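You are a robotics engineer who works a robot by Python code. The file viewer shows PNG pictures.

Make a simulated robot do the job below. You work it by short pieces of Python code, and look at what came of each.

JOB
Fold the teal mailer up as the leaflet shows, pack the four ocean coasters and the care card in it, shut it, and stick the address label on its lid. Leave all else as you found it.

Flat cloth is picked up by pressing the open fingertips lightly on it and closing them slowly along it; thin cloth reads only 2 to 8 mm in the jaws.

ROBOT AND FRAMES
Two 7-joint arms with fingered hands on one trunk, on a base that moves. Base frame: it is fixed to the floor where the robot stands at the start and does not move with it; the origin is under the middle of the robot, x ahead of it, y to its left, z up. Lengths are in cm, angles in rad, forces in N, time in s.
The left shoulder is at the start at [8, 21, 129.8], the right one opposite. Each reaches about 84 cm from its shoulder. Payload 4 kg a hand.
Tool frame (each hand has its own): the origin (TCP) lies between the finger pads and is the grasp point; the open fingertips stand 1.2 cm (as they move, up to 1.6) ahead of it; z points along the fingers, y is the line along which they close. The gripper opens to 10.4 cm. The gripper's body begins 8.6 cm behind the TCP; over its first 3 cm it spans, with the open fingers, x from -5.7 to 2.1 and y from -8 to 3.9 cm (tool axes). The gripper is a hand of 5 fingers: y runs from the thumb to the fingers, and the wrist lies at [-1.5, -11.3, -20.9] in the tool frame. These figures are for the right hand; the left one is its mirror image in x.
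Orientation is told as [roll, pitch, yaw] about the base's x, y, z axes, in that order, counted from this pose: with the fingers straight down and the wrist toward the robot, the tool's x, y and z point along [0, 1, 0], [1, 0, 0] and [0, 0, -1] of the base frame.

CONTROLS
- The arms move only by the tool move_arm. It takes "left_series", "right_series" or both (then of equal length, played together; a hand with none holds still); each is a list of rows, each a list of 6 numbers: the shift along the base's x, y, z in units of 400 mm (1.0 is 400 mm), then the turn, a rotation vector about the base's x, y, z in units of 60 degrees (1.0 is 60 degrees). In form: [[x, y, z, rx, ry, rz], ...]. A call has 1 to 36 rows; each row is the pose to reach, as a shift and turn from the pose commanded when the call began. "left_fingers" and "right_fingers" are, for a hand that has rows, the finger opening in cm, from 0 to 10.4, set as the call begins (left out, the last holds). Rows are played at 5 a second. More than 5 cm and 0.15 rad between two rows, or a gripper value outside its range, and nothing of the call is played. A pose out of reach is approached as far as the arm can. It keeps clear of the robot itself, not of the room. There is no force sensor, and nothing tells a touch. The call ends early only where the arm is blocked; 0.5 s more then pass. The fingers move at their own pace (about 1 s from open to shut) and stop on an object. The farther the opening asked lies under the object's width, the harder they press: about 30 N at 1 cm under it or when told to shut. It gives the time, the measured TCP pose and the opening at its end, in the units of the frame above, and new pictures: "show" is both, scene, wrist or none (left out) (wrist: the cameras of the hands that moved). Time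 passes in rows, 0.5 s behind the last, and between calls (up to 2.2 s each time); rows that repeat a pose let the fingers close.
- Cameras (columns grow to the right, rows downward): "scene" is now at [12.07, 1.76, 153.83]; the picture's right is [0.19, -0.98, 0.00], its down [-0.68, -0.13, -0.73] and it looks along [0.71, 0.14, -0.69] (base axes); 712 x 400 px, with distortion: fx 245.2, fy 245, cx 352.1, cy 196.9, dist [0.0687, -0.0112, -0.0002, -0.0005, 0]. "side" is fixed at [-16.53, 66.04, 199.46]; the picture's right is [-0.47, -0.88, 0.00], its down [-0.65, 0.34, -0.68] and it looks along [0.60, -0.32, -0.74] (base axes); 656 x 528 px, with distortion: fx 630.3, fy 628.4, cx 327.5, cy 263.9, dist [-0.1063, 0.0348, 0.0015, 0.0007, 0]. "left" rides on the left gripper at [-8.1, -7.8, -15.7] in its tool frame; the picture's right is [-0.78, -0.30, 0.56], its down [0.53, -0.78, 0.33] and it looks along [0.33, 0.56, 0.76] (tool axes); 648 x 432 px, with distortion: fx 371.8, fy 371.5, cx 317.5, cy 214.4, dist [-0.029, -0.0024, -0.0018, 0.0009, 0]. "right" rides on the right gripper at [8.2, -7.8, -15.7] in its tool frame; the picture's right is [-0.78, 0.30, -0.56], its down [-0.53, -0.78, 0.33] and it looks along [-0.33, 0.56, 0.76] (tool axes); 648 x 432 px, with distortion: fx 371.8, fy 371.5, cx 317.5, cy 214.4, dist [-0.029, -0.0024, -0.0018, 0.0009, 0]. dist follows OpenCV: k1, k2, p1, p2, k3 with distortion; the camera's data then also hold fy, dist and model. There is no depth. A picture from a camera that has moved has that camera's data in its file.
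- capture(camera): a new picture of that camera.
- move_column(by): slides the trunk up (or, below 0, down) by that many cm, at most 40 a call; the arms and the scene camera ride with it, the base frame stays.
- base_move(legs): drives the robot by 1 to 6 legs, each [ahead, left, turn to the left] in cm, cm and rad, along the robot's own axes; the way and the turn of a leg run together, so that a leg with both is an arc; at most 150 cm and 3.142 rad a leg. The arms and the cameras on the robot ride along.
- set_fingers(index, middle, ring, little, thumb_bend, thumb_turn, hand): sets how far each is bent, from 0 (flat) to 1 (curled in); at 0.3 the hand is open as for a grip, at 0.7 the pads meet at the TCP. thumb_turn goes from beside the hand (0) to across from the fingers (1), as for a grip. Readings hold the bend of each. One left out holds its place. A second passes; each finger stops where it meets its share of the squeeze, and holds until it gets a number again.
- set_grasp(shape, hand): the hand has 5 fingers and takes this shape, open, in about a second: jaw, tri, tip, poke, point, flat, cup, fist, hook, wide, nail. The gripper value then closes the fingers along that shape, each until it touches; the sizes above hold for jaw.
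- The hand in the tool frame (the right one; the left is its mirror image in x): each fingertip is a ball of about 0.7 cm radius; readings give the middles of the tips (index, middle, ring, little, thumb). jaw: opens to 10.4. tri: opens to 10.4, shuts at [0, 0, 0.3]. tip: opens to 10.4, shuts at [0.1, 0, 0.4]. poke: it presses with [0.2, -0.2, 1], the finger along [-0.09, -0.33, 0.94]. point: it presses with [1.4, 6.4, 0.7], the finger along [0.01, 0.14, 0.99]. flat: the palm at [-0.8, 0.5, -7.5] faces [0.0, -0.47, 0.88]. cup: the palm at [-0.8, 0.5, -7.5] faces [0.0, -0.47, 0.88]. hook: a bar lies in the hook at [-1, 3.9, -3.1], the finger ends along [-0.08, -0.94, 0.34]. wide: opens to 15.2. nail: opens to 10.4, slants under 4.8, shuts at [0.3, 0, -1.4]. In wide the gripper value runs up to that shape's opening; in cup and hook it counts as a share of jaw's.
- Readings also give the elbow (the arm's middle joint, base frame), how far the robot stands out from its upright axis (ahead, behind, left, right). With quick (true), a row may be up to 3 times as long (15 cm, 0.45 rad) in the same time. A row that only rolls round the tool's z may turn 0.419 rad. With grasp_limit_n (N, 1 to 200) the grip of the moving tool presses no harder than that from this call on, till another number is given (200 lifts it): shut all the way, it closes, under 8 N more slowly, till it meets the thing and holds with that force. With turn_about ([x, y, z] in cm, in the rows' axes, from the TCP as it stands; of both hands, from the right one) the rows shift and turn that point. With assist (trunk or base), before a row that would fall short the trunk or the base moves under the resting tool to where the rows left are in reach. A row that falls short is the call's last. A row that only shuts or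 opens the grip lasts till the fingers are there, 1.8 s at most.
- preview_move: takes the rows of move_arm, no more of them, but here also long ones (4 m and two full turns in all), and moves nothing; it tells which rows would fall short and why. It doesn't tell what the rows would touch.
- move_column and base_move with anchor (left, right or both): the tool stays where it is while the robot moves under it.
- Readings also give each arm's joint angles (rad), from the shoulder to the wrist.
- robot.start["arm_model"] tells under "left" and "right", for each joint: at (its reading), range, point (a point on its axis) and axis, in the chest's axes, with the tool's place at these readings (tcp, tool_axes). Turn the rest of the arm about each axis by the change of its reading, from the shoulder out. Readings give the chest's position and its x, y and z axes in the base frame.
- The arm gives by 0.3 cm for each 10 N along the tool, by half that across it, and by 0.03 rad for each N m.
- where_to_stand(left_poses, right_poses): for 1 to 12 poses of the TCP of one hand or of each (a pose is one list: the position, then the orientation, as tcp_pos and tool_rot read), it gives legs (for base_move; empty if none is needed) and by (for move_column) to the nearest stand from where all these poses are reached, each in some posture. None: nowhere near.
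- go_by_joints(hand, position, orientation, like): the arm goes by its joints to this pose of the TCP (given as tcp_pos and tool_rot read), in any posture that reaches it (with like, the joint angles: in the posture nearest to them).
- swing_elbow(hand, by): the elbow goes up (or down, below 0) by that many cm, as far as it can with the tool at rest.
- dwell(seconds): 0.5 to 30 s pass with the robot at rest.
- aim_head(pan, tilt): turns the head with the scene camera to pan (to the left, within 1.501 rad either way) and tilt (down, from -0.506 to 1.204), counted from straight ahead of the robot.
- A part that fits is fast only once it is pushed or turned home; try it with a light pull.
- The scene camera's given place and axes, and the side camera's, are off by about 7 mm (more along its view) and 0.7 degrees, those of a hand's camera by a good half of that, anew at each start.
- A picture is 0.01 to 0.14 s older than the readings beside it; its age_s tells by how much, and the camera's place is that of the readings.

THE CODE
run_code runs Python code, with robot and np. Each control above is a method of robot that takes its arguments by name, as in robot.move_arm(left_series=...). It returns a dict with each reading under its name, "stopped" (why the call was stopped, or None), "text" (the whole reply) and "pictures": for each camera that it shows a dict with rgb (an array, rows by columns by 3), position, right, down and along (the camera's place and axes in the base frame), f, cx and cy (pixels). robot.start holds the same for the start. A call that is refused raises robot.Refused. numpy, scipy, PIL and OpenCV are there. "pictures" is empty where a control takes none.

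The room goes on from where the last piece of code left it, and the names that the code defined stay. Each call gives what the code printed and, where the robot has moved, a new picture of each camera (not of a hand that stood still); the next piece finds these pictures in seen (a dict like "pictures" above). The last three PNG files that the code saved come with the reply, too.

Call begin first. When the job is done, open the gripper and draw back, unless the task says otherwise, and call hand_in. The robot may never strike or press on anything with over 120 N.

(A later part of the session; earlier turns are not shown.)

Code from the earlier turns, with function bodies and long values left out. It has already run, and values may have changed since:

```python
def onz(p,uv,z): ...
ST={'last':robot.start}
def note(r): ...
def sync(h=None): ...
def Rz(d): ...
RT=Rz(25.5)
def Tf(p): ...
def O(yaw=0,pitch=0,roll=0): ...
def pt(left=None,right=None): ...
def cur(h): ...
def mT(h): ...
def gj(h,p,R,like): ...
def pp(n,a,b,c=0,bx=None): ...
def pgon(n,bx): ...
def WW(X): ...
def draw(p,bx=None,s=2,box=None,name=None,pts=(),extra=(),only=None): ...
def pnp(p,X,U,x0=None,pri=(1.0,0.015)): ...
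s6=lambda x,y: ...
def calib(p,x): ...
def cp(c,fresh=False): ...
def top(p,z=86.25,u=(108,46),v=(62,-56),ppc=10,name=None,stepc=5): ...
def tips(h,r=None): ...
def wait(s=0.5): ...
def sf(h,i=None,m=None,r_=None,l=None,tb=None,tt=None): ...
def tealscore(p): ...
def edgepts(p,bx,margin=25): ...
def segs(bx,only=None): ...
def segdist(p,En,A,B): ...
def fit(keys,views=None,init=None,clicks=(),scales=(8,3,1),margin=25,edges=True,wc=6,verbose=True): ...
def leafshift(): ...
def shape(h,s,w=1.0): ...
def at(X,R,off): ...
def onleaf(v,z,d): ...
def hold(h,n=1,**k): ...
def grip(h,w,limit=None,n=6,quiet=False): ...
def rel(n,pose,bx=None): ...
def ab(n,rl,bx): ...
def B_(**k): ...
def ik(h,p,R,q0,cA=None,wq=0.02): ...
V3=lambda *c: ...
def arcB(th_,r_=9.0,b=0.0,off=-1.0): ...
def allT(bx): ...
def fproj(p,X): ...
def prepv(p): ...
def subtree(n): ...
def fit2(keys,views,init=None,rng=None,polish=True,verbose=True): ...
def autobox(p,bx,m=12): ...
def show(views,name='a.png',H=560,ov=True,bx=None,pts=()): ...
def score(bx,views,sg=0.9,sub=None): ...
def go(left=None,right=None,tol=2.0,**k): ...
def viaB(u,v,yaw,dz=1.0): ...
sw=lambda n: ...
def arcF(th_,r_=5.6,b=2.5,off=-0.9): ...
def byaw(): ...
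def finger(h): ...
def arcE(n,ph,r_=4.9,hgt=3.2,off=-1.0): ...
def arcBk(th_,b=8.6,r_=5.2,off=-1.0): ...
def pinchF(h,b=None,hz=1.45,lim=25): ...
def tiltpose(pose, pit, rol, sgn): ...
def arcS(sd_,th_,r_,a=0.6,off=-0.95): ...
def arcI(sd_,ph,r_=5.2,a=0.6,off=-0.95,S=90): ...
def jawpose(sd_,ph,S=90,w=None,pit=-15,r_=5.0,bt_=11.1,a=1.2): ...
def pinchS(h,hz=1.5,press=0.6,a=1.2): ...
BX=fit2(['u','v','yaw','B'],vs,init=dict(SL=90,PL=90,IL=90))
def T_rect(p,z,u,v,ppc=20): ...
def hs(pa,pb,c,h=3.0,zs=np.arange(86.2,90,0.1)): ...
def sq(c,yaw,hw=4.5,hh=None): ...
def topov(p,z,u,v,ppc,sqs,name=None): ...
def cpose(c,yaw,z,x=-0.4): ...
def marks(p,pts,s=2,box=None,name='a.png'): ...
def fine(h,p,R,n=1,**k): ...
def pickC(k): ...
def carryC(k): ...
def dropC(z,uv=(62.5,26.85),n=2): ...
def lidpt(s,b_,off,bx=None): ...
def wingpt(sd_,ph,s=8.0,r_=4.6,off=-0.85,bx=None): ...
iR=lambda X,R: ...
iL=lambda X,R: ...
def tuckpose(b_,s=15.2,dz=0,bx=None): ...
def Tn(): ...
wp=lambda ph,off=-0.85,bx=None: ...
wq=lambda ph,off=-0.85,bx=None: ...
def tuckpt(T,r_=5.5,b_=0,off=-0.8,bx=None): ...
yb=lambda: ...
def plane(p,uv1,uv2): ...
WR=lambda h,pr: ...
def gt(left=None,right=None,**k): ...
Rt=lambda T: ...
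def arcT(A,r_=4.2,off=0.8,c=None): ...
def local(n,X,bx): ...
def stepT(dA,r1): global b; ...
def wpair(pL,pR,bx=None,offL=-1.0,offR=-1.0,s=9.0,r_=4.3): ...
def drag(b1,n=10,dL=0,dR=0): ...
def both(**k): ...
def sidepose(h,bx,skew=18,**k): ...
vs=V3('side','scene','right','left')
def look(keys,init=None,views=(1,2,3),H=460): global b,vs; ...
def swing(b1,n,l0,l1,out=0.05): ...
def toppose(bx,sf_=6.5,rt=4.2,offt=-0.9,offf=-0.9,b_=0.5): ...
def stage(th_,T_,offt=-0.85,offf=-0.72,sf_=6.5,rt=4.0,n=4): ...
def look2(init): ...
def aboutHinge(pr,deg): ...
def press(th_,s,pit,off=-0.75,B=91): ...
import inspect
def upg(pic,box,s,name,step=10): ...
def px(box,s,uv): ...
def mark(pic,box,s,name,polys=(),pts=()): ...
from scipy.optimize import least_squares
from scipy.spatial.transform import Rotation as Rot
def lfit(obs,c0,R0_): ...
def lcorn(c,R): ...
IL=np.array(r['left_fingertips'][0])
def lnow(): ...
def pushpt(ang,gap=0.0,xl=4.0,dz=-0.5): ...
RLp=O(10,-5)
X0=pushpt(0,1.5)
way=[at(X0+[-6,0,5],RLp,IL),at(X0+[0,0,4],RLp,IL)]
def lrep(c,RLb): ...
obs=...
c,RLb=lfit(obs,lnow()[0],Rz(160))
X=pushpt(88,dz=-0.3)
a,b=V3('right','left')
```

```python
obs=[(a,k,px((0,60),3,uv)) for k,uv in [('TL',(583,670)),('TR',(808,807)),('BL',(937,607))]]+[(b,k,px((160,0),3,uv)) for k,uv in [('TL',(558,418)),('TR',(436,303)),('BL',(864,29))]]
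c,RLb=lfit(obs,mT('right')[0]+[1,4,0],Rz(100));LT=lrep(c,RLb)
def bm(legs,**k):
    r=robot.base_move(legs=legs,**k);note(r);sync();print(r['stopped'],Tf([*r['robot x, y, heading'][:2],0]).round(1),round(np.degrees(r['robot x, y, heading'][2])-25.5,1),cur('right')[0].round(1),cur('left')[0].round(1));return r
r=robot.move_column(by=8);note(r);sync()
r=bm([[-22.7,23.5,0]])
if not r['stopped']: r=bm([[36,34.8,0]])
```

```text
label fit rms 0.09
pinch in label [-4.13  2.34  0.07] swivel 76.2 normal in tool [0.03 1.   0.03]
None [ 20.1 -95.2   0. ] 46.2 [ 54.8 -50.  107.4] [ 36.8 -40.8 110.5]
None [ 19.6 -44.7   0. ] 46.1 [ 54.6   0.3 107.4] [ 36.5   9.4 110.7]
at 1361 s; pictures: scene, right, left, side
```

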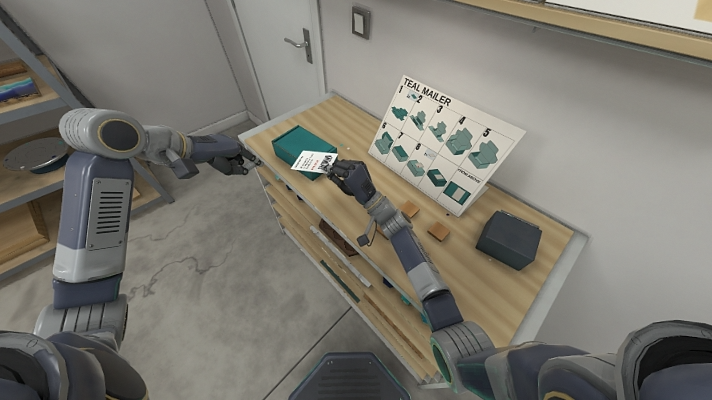

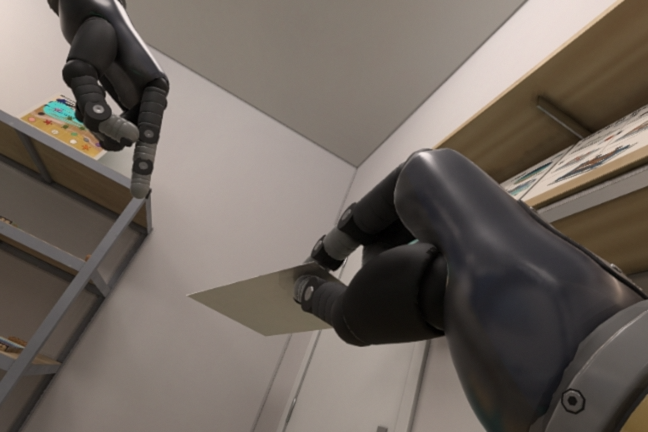

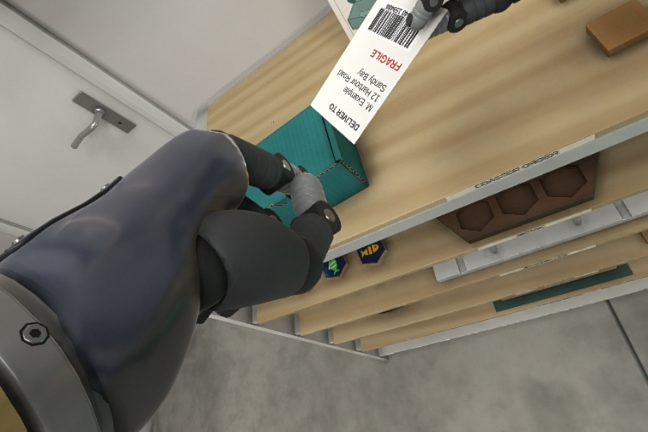

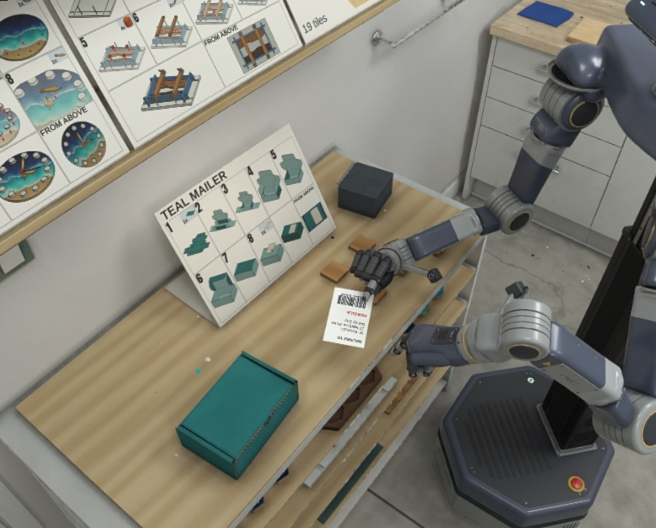

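```python
sc=cp('scene',True)
for uv in [(165,190),(0,290),(240,130)]: print(Tf(onz(sc,uv,0)).round(0))
r=bm([[10.4,25.3,0],[0,0,-0.805]])
if not r['stopped']: r=bm([[0,52,0]])
print(r['stands out'],cur('right')[1].round(2),cur('left')[1].round(2))
```

```text
[ 12. 153.   0.]
[-79. 139.   0.]
[ 91. 182.   0.]
None [  8.6 -19.5   0. ] -0.4 [ 65.1 -14.  107.4] [ 59.5   5.5 110.5]
None [ 9.1 31.5  0. ] -0.9 [ 65.8  36.9 107.2] [ 60.2  56.5 110.6]
[58.8, 27.0, 47.2, 27.8] [[-0.8   0.05  0.59]
 [ 0.59  0.07  0.8 ]
 [-0.    1.   -0.09]] [[ 0.6   0.8   0.07]
 [ 0.8  -0.59 -0.05]
 [-0.    0.08 -1.  ]]
at 1369 s; pictures: scene, right, left, side
```

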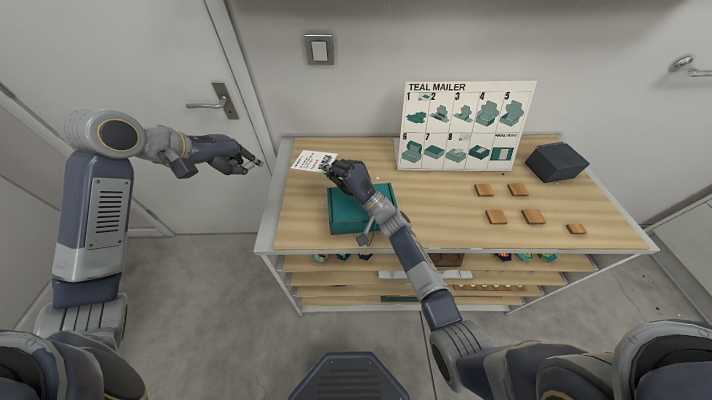

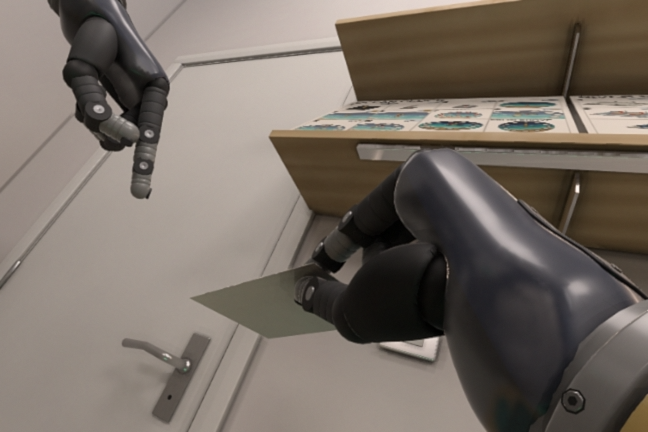

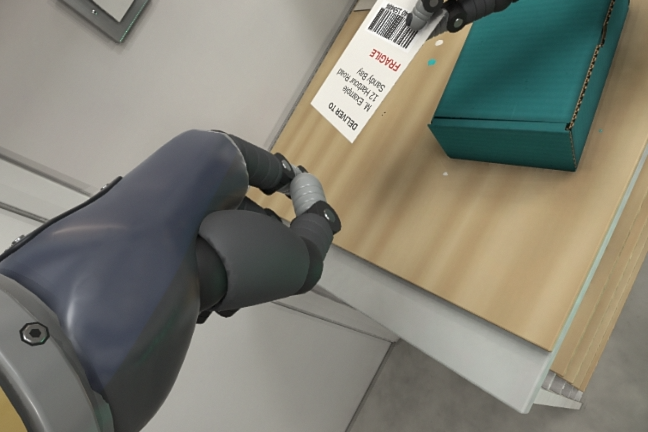

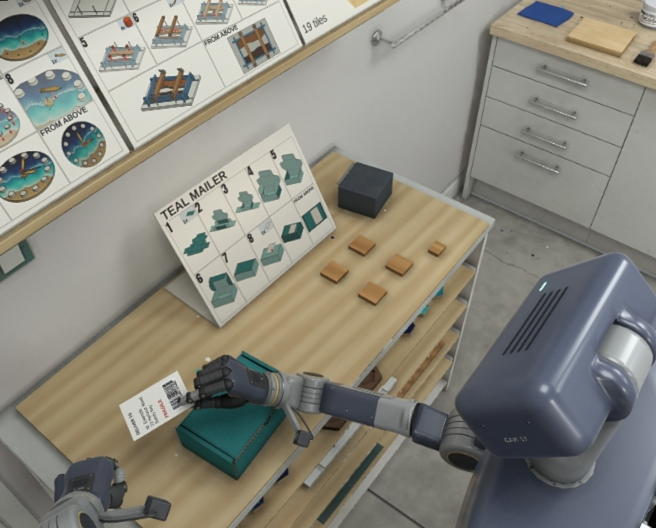

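```python
RH=O(-9,-75)
way=[([63,34,108],O(35,-82)),([60,28,105],O(5,-78)),([59.5,27,102],RH)]
pt(right=way+[([61,26.7,95.6],RH),([55,27.5,95.0],RH)])
gt(right=way,step=2.5,rstep=0.08)
RLq=O(-50,-5)
lw=[at(np.array([68,40,108.]),RLq,IL)]
pt(left=lw+[at(np.array([70,25,100.]),RLq,IL),at(np.array([70,25,94.]),RLq,IL)]);print(lw[0][0],WR('left',lw[0]))
gt(left=lw,step=3)
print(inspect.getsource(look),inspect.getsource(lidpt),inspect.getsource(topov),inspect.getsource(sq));print(BX)
```

```text
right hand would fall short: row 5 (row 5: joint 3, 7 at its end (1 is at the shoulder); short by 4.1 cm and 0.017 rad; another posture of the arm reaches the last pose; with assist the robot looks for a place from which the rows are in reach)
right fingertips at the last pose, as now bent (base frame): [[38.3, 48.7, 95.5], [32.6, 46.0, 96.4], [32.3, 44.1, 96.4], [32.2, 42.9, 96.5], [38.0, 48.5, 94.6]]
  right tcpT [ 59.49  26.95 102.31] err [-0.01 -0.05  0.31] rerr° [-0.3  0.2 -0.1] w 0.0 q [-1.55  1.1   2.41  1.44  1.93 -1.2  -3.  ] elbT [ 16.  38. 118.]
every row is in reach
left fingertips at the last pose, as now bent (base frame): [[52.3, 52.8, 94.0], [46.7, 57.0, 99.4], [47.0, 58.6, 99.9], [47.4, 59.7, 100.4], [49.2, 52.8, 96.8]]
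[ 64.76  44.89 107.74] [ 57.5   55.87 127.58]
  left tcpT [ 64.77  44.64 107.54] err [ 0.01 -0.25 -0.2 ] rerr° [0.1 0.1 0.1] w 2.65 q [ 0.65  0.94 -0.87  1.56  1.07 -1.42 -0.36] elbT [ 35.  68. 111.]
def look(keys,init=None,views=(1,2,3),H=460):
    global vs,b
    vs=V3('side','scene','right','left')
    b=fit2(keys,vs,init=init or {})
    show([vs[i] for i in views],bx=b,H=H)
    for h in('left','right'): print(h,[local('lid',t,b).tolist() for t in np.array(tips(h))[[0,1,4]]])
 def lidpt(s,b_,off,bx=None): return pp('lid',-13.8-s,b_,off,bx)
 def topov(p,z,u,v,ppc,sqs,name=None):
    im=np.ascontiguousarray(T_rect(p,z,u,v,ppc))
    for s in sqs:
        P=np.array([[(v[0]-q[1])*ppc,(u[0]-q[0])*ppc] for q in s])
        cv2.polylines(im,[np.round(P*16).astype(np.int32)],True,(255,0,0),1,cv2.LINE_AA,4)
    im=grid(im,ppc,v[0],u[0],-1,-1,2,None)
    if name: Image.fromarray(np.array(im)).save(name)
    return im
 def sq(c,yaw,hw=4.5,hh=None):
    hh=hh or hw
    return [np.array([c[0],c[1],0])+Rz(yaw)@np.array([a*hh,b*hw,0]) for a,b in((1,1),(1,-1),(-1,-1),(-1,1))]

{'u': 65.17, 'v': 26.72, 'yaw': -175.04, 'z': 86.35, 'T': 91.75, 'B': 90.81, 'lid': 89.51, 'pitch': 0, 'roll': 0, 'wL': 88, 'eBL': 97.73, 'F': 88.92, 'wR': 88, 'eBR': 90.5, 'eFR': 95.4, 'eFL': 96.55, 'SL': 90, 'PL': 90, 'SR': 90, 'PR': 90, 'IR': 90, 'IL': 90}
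at 1376 s; pictures: scene, right, left, side
```

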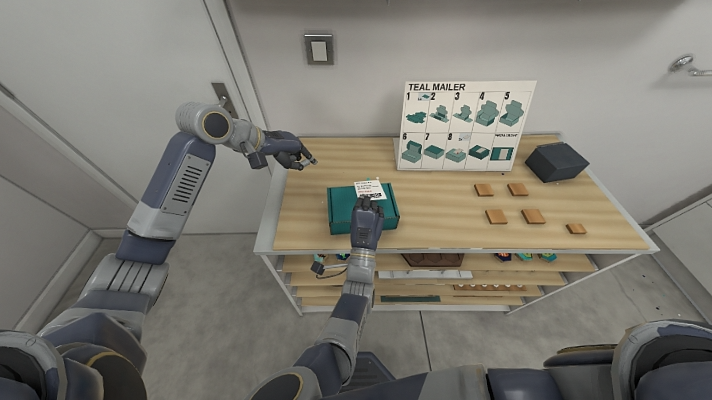

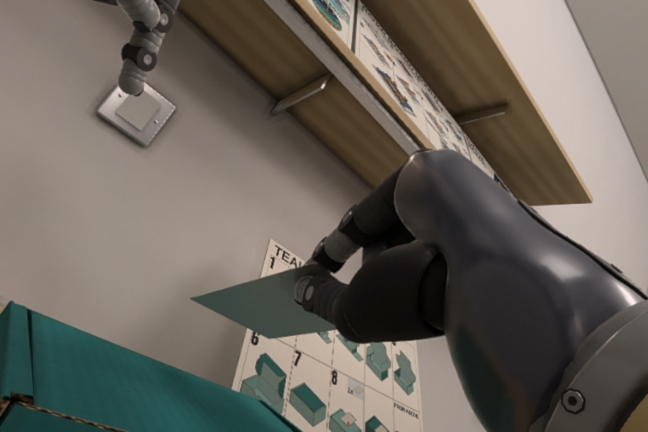

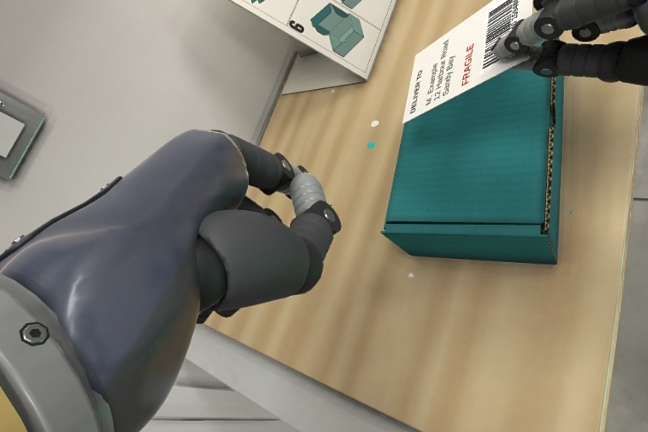

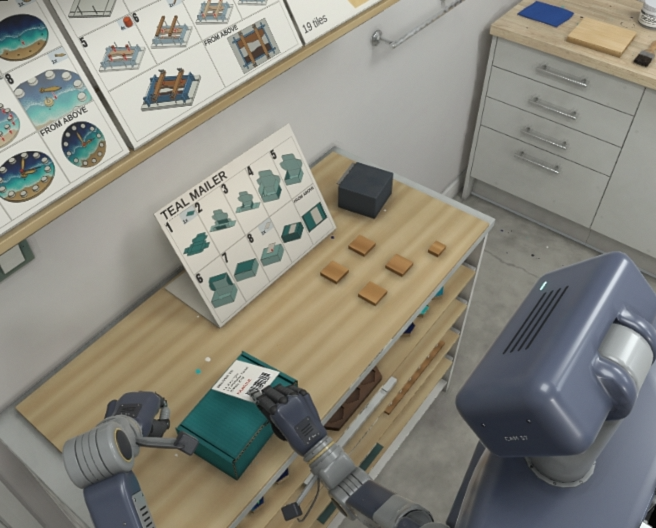

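```python
AM=robot.start['arm_model']
def FK(h,q,ch=None):
    m=AM[h];R=np.eye(3);t=np.zeros(3);pts=[]
    for qi,a0,pt_,ax in zip(q,m['at'],m['point'],m['axis']):
        ax=np.array(ax)/np.linalg.norm(ax);pt_=np.array(pt_);pts.append(R@pt_+t)
        Q=Rot.from_rotvec(ax*(qi-a0)).as_matrix();t=t+R@(pt_-Q@pt_);R=R@Q
    cpos,cR=ch if ch is not None else chT()
    return cpos+cR@(R@np.array(m['tcp'])+t),cR@R@np.array(m['tool_axes']).T,[cpos+cR@x for x in pts]
def chT():
    r=ST['last'];return Tf(r['chest position']),RT.T@np.array(r['chest axes']).T
q=ST['last']['right_joint angles'];print(q,FK('right',q)[0].round(2),mT('right')[0].round(2),np.abs(FK('right',q)[1]-mT('right')[1]).max(),chT()[0])
def IK(h,p,R,q0,ch=None,w=0.3):
    rg=np.array(AM[h]['range']);q0=np.clip(q0,rg[:,0]+.01,rg[:,1]-.01)
    def f(q):
        P,Q,_=FK(h,q,ch);return np.r_[P-p,30*Rot.from_matrix(Q@R.T).as_rotvec(),w*(q-q0)]
    s=least_squares(f,q0,bounds=(rg[:,0],rg[:,1]));return s.x,np.abs(s.fun[:6]).max()
c0,cR=chT()
for dc in ([0,0,0],[0,0,-15],[0,0,-25],[-8,0,-15],[0,15,0],[0,15,-15],[0,30,-10]):
    for nm,q0 in (('nat',[0.4,0,-0.3,1.9,0,0.4,0]),('flip',[0,0.3,-0.2,1.5,2.3,-0.9,-2.2])):
        q,e=IK('right',np.array([61,26.7,95.6]),RH,np.array(q0,float),(c0+dc,cR));print(dc,nm,q.round(2),round(e,2),FK('right',q,(c0+dc,cR))[2][3].round(0))
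```

```text
[-1.55, 1.1, 2.412, 1.435, 1.927, -1.199, -3.005] [ 59.31  27.   102.31] [ 59.52  26.91 102.29] 0.0024790481823395716 [  9.51  31.85 129.92]
[0, 0, 0] nat [-0.15  0.05 -0.62  1.13  0.94  1.18 -0.9 ] 0.01 [ 17.  10. 100.]
[0, 0, 0] flip [ 1.87 -1.03 -0.58  1.15  1.7  -1.44 -3.  ] 0.38 [ 24.  36. 116.]
[0, 0, -15] nat [-0.02  0.   -0.71  1.67  1.16  0.89 -1.39] 0.01 [16.  9. 85.]
[0, 0, -15] flip [ 1.45 -1.12 -0.97  1.67  2.   -0.87 -3.  ] 0.02 [ 12.  38. 103.]
[0, 0, -25] nat [-0.21  0.15 -0.57  1.91  1.53  0.87 -1.85] 0.02 [20. 10. 75.]
[0, 0, -25] flip [-0.36  0.13 -0.39  1.91  1.51  0.84 -1.86] 0.01 [19. 11. 75.]
[-8, 0, -15] nat [-0.31  0.23 -0.32  1.45  1.19  0.8  -1.32] 0.01 [14. 11. 85.]
[-8, 0, -15] flip [-0.22  0.24 -0.44  1.45  1.23  0.82 -1.33] 0.01 [14. 11. 85.]
[0, 15, 0] nat [ 0.43 -0.19 -0.44  1.31  0.15  0.84 -0.23] 0.0 [ 10.  28. 101.]
[0, 15, 0] flip [ 1.25 -0.38 -0.87  1.31  2.67 -0.88 -3.  ] 0.01 [ 12.  37. 103.]
[0, 15, -15] nat [ 0.61 -0.29 -0.6   1.86  0.14  0.35 -0.32] 0.01 [ 8. 31. 87.]
[0, 15, -15] flip [ 1.05 -0.43 -0.86  1.86  2.6  -0.39 -2.9 ] 0.01 [ 9. 37. 88.]
[0, 30, -10] nat [ 0.4  -0.14  0.08  1.63 -0.6   0.57  0.66] 0.01 [12. 43. 90.]
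[0, 30, -10] flip [ 0.4  -0.13  0.08  1.62  2.54 -0.57 -2.47] 0.0 [12. 43. 90.]
at 1376 s; pictures: none, as the robot has not moved
```

```python
gt(left=[(np.array([56,62,110.]),O(-35,-10))],step=4,quiet=True)
way=[([62,27,110],O(5,-75)),([66,27,112],O(35,-60))]
pt(right=way);gt(right=way,step=2.5,rstep=0.08)
```

```text
every row is in reach
right fingertips at the last pose, as now bent (base frame): [[48.2, 53.3, 112.4], [46.2, 47.8, 114.9], [47.3, 46.3, 115.1], [48.0, 45.3, 115.2], [48.0, 52.8, 111.6]]
  right tcpT [ 66.07  26.82 112.19] err [ 0.07 -0.18  0.19] rerr° [-0.3  0.  -0.1] w 0.0 q [-1.16  0.75  1.63  1.78  0.9  -1.21 -1.5 ] elbT [ 23.  30. 108.]
at 1380 s; pictures: scene, right, left, side
```

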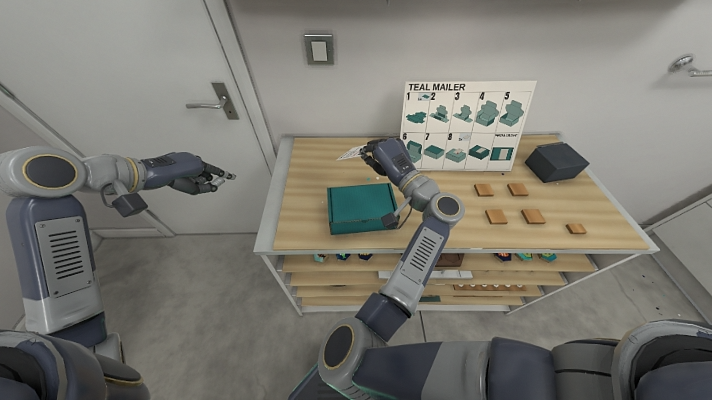

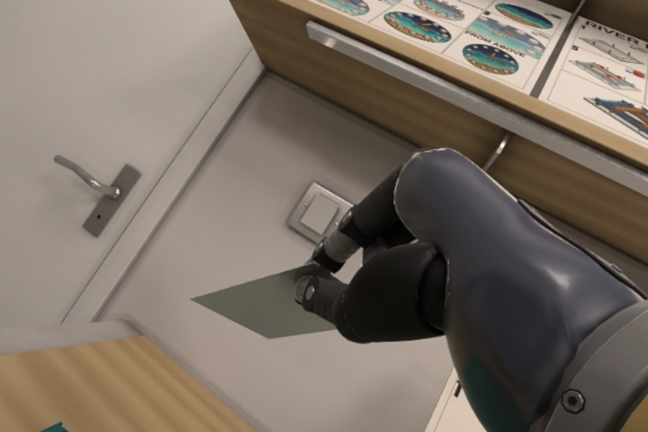

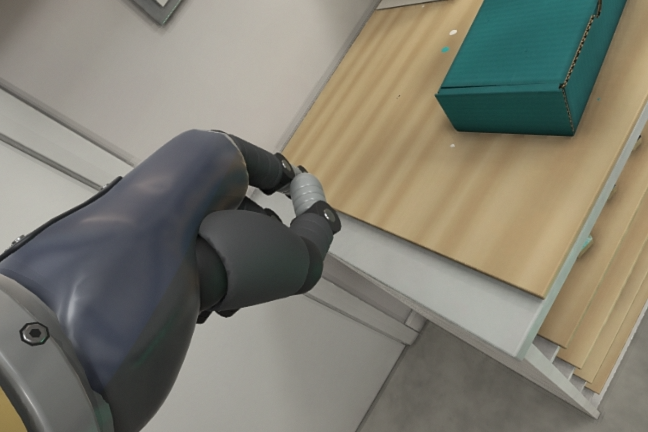

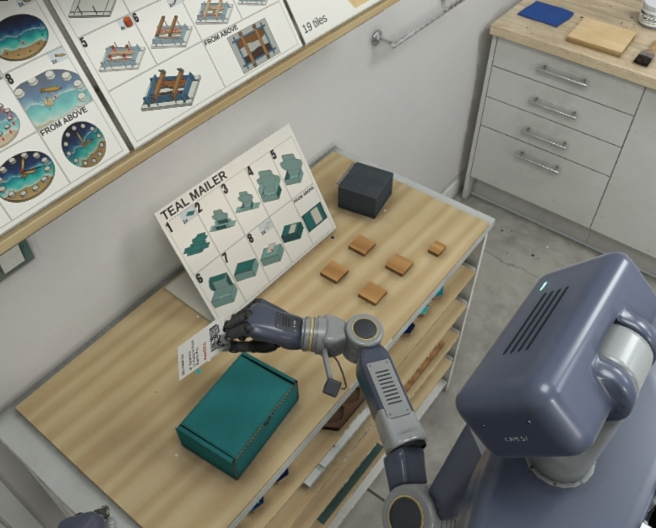

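```python
r=robot.swing_elbow(hand='right',by=-8);note(r);sync();q=np.array(r['right_joint angles']);print(q,Tf(r['right_elbow']).round(0))
PT=np.array([61,27,106.])
for q0 in ([0.3,0,-0.4,1.5,0.4,0.6,-0.4],[-0.3,0.2,0,1.5,1.0,0.9,-1.0]):
    q1,e=IK('right',PT,RH,np.array(q0,float));print(q1.round(2),e)
    for t in np.linspace(0,1,7):
        P,Q,J=FK('right',q+(q1-q)*t);print('  ',P.round(0),'label tip',(P+Q@[0,0,10]).round(0),'wrist',J[5].round(0),'elb',J[3].round(0))
```

```text
[-0.85  0.26  0.93  1.78  1.15 -0.77 -1.19] [ 20.  16. 101.]
[-0.01 -0.   -0.72  1.52  1.05  0.96 -1.21] 0.008659266349311136
   [ 66.  27. 112.] label tip [ 73.  32. 107.] wrist [ 47.  12. 113.] elb [ 20.  17. 101.]
   [ 68.  27. 112.] label tip [ 76.  31. 108.] wrist [ 48.  15. 112.] elb [ 20.  15. 100.]
   [ 69.  27. 112.] label tip [ 78.  30. 107.] wrist [ 47.  18. 110.] elb [ 19.  13. 100.]
   [ 69.  27. 110.] label tip [ 78.  29. 107.] wrist [ 46.  21. 108.] elb [ 19.  12. 100.]
   [ 67.  27. 109.] label tip [ 77.  28. 105.] wrist [ 44.  23. 106.] elb [ 18.  10. 100.]
   [ 65.  27. 107.] label tip [ 74.  27. 104.] wrist [ 41.  26. 103.] elb [ 16.  10. 100.]
   [ 61.  27. 106.] label tip [ 71.  25. 103.] wrist [ 38.  29. 100.] elb [ 15.   9. 100.]
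[-0.52 -0.   -0.22  1.52  1.06  0.96 -1.21] 0.0013822385684019887
   [ 66.  27. 112.] label tip [ 73.  32. 107.] wrist [ 47.  12. 113.] elb [ 20.  17. 101.]
   [ 68.  27. 112.] label tip [ 76.  31. 107.] wrist [ 47.  15. 112.] elb [ 19.  15. 100.]
   [ 69.  28. 111.] label tip [ 77.  30. 107.] wrist [ 47.  18. 110.] elb [ 19.  14. 100.]
   [ 69.  28. 110.] label tip [ 78.  30. 106.] wrist [ 46.  21. 108.] elb [ 18.  12. 100.]
   [ 67.  28. 109.] label tip [ 76.  28. 105.] wrist [ 44.  24. 106.] elb [ 17.  11. 100.]
   [ 65.  27. 107.] label tip [ 74.  27. 104.] wrist [ 41.  27. 103.] elb [ 16.  10. 100.]
   [ 61.  27. 106.] label tip [ 71.  25. 103.] wrist [ 38.  29. 100.] elb [ 15.   9. 100.]
at 1382 s; pictures: scene, side
```

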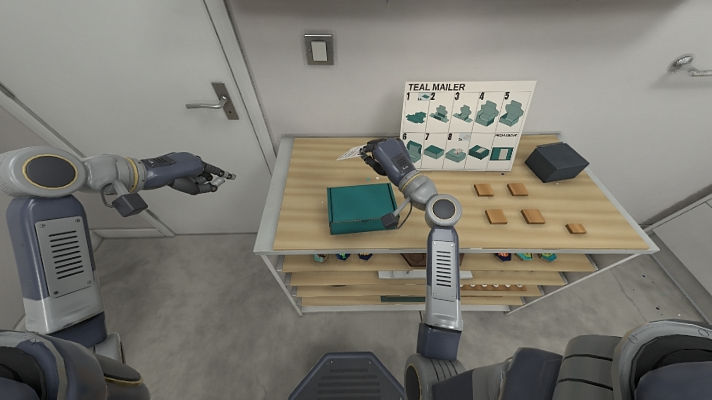

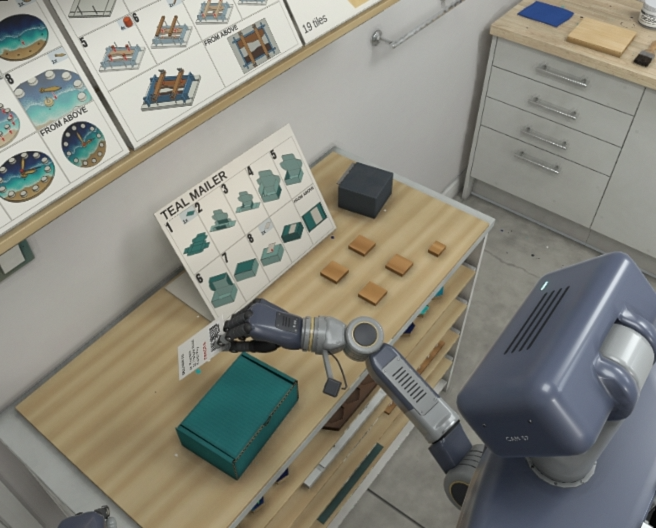

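```python
gj('right',PT,RH,[0.0,0,-0.72,1.52,1.05,0.96,-1.21])
pt(right=[([61,26.7,99],RH),([61,26.7,95.6],RH),([53,28,95.0],RH)])
gt(right=[([60.5,27,100],RH)],step=1.5)
gt(left=[at(np.array([69,33,106.]),RLq,IL)],step=3)
vs=V3('side','scene','right','left');a,b=vs[2],vs[3]
mark(a,(100,160,460,400),4,'za.png',[lcorn(*lnow())]);mark(b,(280,0,648,330),3.5,'zb.png',[lcorn(*lnow())])
print(np.round(lcorn(*lnow()),2))
```

```text
Traceback (most recent call last):
  File "code202", line 1, in <module>
    gj('right',PT,RH,[0.0,0,-0.72,1.52,1.05,0.96,-1.21])
    ~~^^^^^^^^^^^^^^^^^^^^^^^^^^^^^^^^^^^^^^^^^^^^^^^^^^
  File "code11", line 29, in gj
    r=note(robot.go_by_joints(hand=h,position=list(map(float,W(p))),orientation=list(map(float,R2rpy(RT@R))),like=list(map(float,like))))
           ~~~~~~~~~~~~~~~~~~^^^^^^^^^^^^^^^^^^^^^^^^^^^^^^^^^^^^^^^^^^^^^^^^^^^^^^^^^^^^^^^^^^^^^^^^^^^^^^^^^^^^^^^^^^^^^^^^^^^^^^^^^^^
Refused: it found no way there; nothing moved
at 1382 s; pictures: scene, side
```

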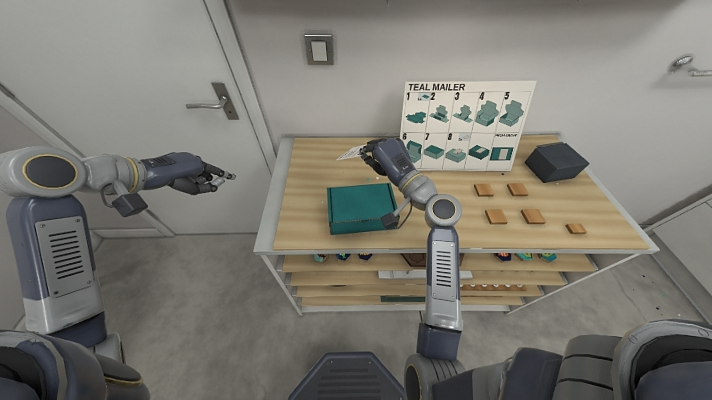

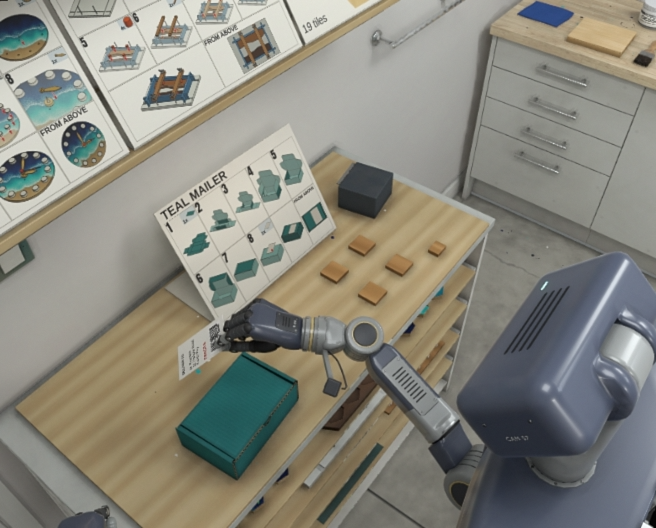

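```python
q=np.array(ST['last']['right_joint angles']);q1,e=IK('right',PT,RH,np.array([-0.5,0,-0.2,1.52,1.06,0.96,-1.21]))
path=[FK('right',q+(q1-q)*t)[:2] for t in np.linspace(0,1,21)[1:]]
pt(right=path)
gt(right=path[:6],step=3,rstep=0.12)
qn=np.array(ST['last']['right_joint angles']);print((q+(q1-q)*0.3).round(2))
```

```text
every row is in reach
right fingertips at the last pose, as now bent (base frame): [[43.8, 51.0, 106.3], [38.2, 48.2, 107.2], [37.9, 46.4, 107.2], [37.7, 45.2, 107.2], [43.5, 50.8, 105.3]]
  right tcpT [ 68.59  27.83 111.19] err [-0.05  0.3  -0.14] rerr° [ 0.1 -0.   0.3] w 0.0 q [-1.02  0.22  0.9   1.71  1.18 -0.31 -1.31] elbT [ 18.  16. 100.]
[-0.75  0.18  0.58  1.7   1.12 -0.25 -1.2 ]
at 1384 s; pictures: scene, right, side
```

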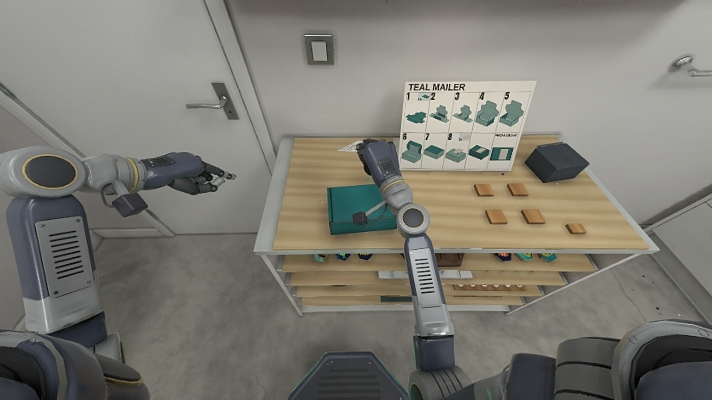

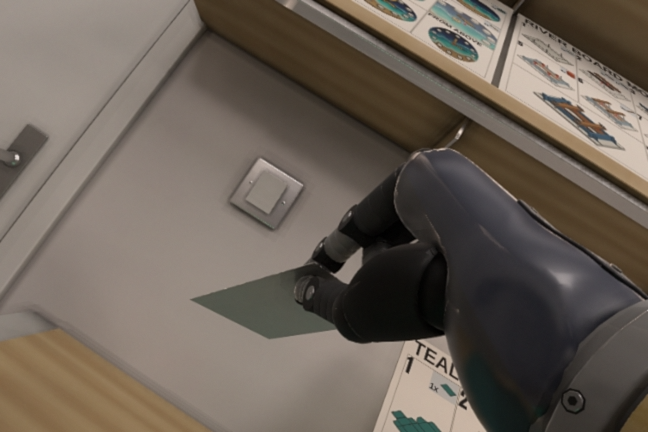

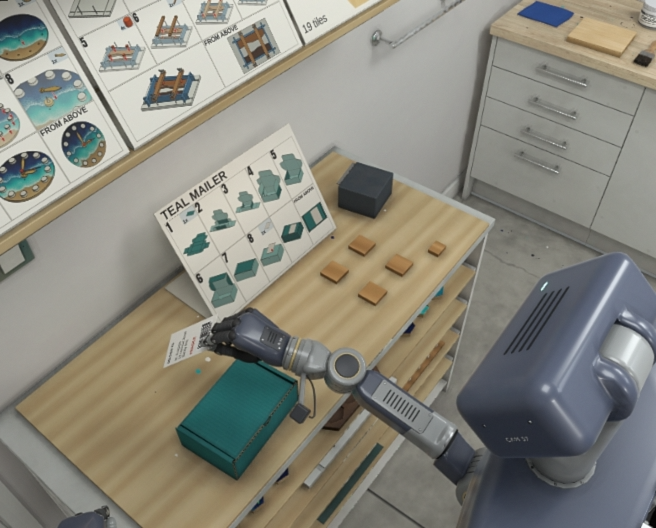

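```python
q=np.array(ST['last']['right_joint angles']);off=cur('right')[0]-FK('right',q)[0]
path=[]
for d in np.linspace(0,0.7,8)[1:]:
    P,Q,_=FK('right',q+[0,0,0,0,0,d,0]);path.append((P+off,Q))
print(path[-1][0].round(0),(path[-1][0]+path[-1][1]@[0,0,10]).round(0))
gt(right=path,step=3,rstep=0.12)
q=np.array(ST['last']['right_joint angles'])
if q[5]>0.2:
    way=[([64,22,108],O(-5,-75)),(PT,RH),([60.5,27,100],RH)]
    pt(right=way+[([61,26.7,95.6],RH),([53,28,95.0],RH)]);gt(right=way,step=2,rstep=0.08)
```

```text
[ 70.  12. 115.] [ 79.  10. 112.]
  right tcpT [ 69.67  11.99 114.92] err [-0.09  0.23 -0.04] rerr° [0.3 0.1 0.3] w 0.0 q [-0.91  0.2   0.77  1.71  1.23  0.41 -1.33] elbT [ 19.  15. 100.]
every row is in reach
right fingertips at the last pose, as now bent (base frame): [[36.1, 48.4, 95.3], [30.5, 45.7, 96.2], [30.2, 43.8, 96.2], [30.0, 42.6, 96.2], [35.8, 48.3, 94.3]]
  right tcpT [60.46 27.22 99.89] err [-0.04  0.22 -0.11] rerr° [ 0.1 -0.2  0.4] w 0.0 q [-1.14  0.    0.39  1.31  0.95  1.09 -1.01] elbT [ 16.   9. 100.]
at 1389 s; pictures: scene, right, side
```

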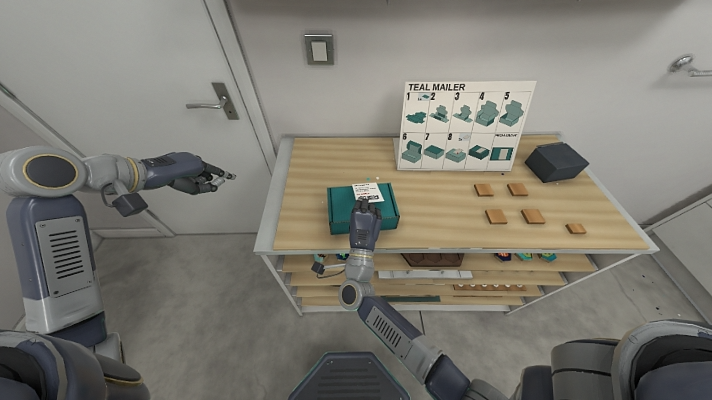

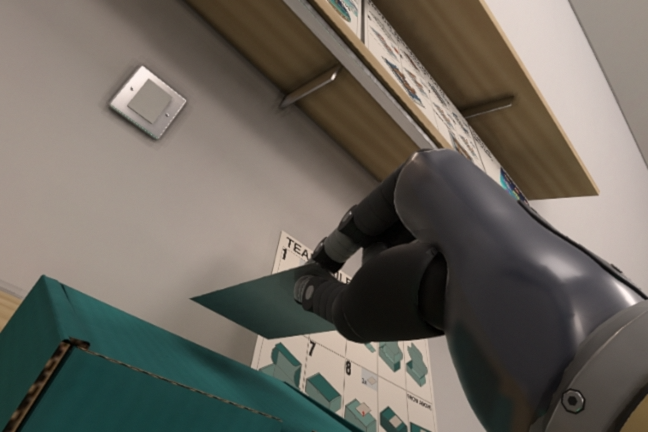

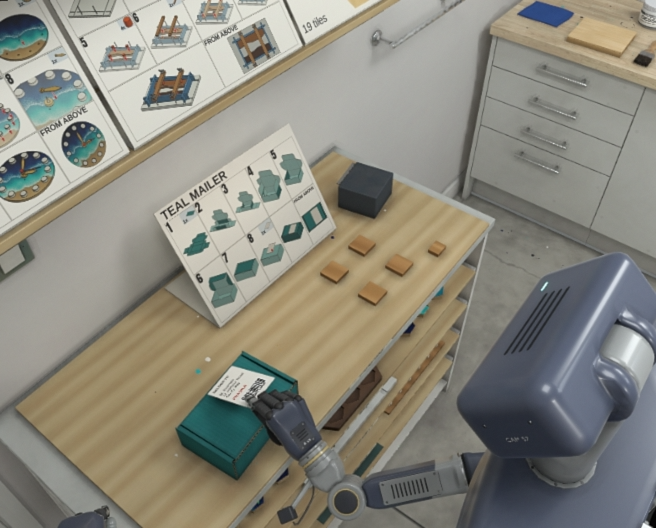

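```python
lw=[at(np.array([74,31,108.]),O(-55,-8),IL)];pt(left=lw);gt(left=lw,step=3)
vs=V3('side','scene','right','left');a,b=vs[2],vs[3]
LID=[lidpt(0,-9.25,0,BX),lidpt(0,9.25,0,BX),lidpt(12.95,9.25,0,BX),lidpt(12.95,-9.25,0,BX)];print(np.round(LID,2))
mark(a,(0,200,400,432),4,'za.png',[lcorn(*lnow()),LID]);mark(b,(280,40,648,400),3.5,'zb.png',[lcorn(*lnow()),LID])
print(np.round(lcorn(*lnow()),2))
```

```text
every row is in reach
left fingertips at the last pose, as now bent (base frame): [[53.4, 59.9, 108.0], [47.9, 64.8, 113.0], [48.3, 66.3, 113.5], [48.9, 67.4, 114.0], [50.2, 60.3, 110.6]]
  left tcpT [ 71.08  35.92 107.37] err [-0.13 -0.22 -0.07] rerr° [ 0.2  0.2 -0.1] w 2.65 q [ 0.36  1.06 -0.84  1.23  1.11 -1.25 -0.44] elbT [ 41.  63. 114.]
[[70.95 36.51 93.45]
 [72.54 18.08 93.45]
 [59.64 16.96 93.38]
 [58.04 35.39 93.38]]
[[ 70.07  29.63  96.97]
 [ 70.75  22.07  96.69]
 [ 59.87  20.96  99.88]
 [ 59.18  28.52 100.16]]
at 1392 s; pictures: scene, left, side, za.png, zb.png
```

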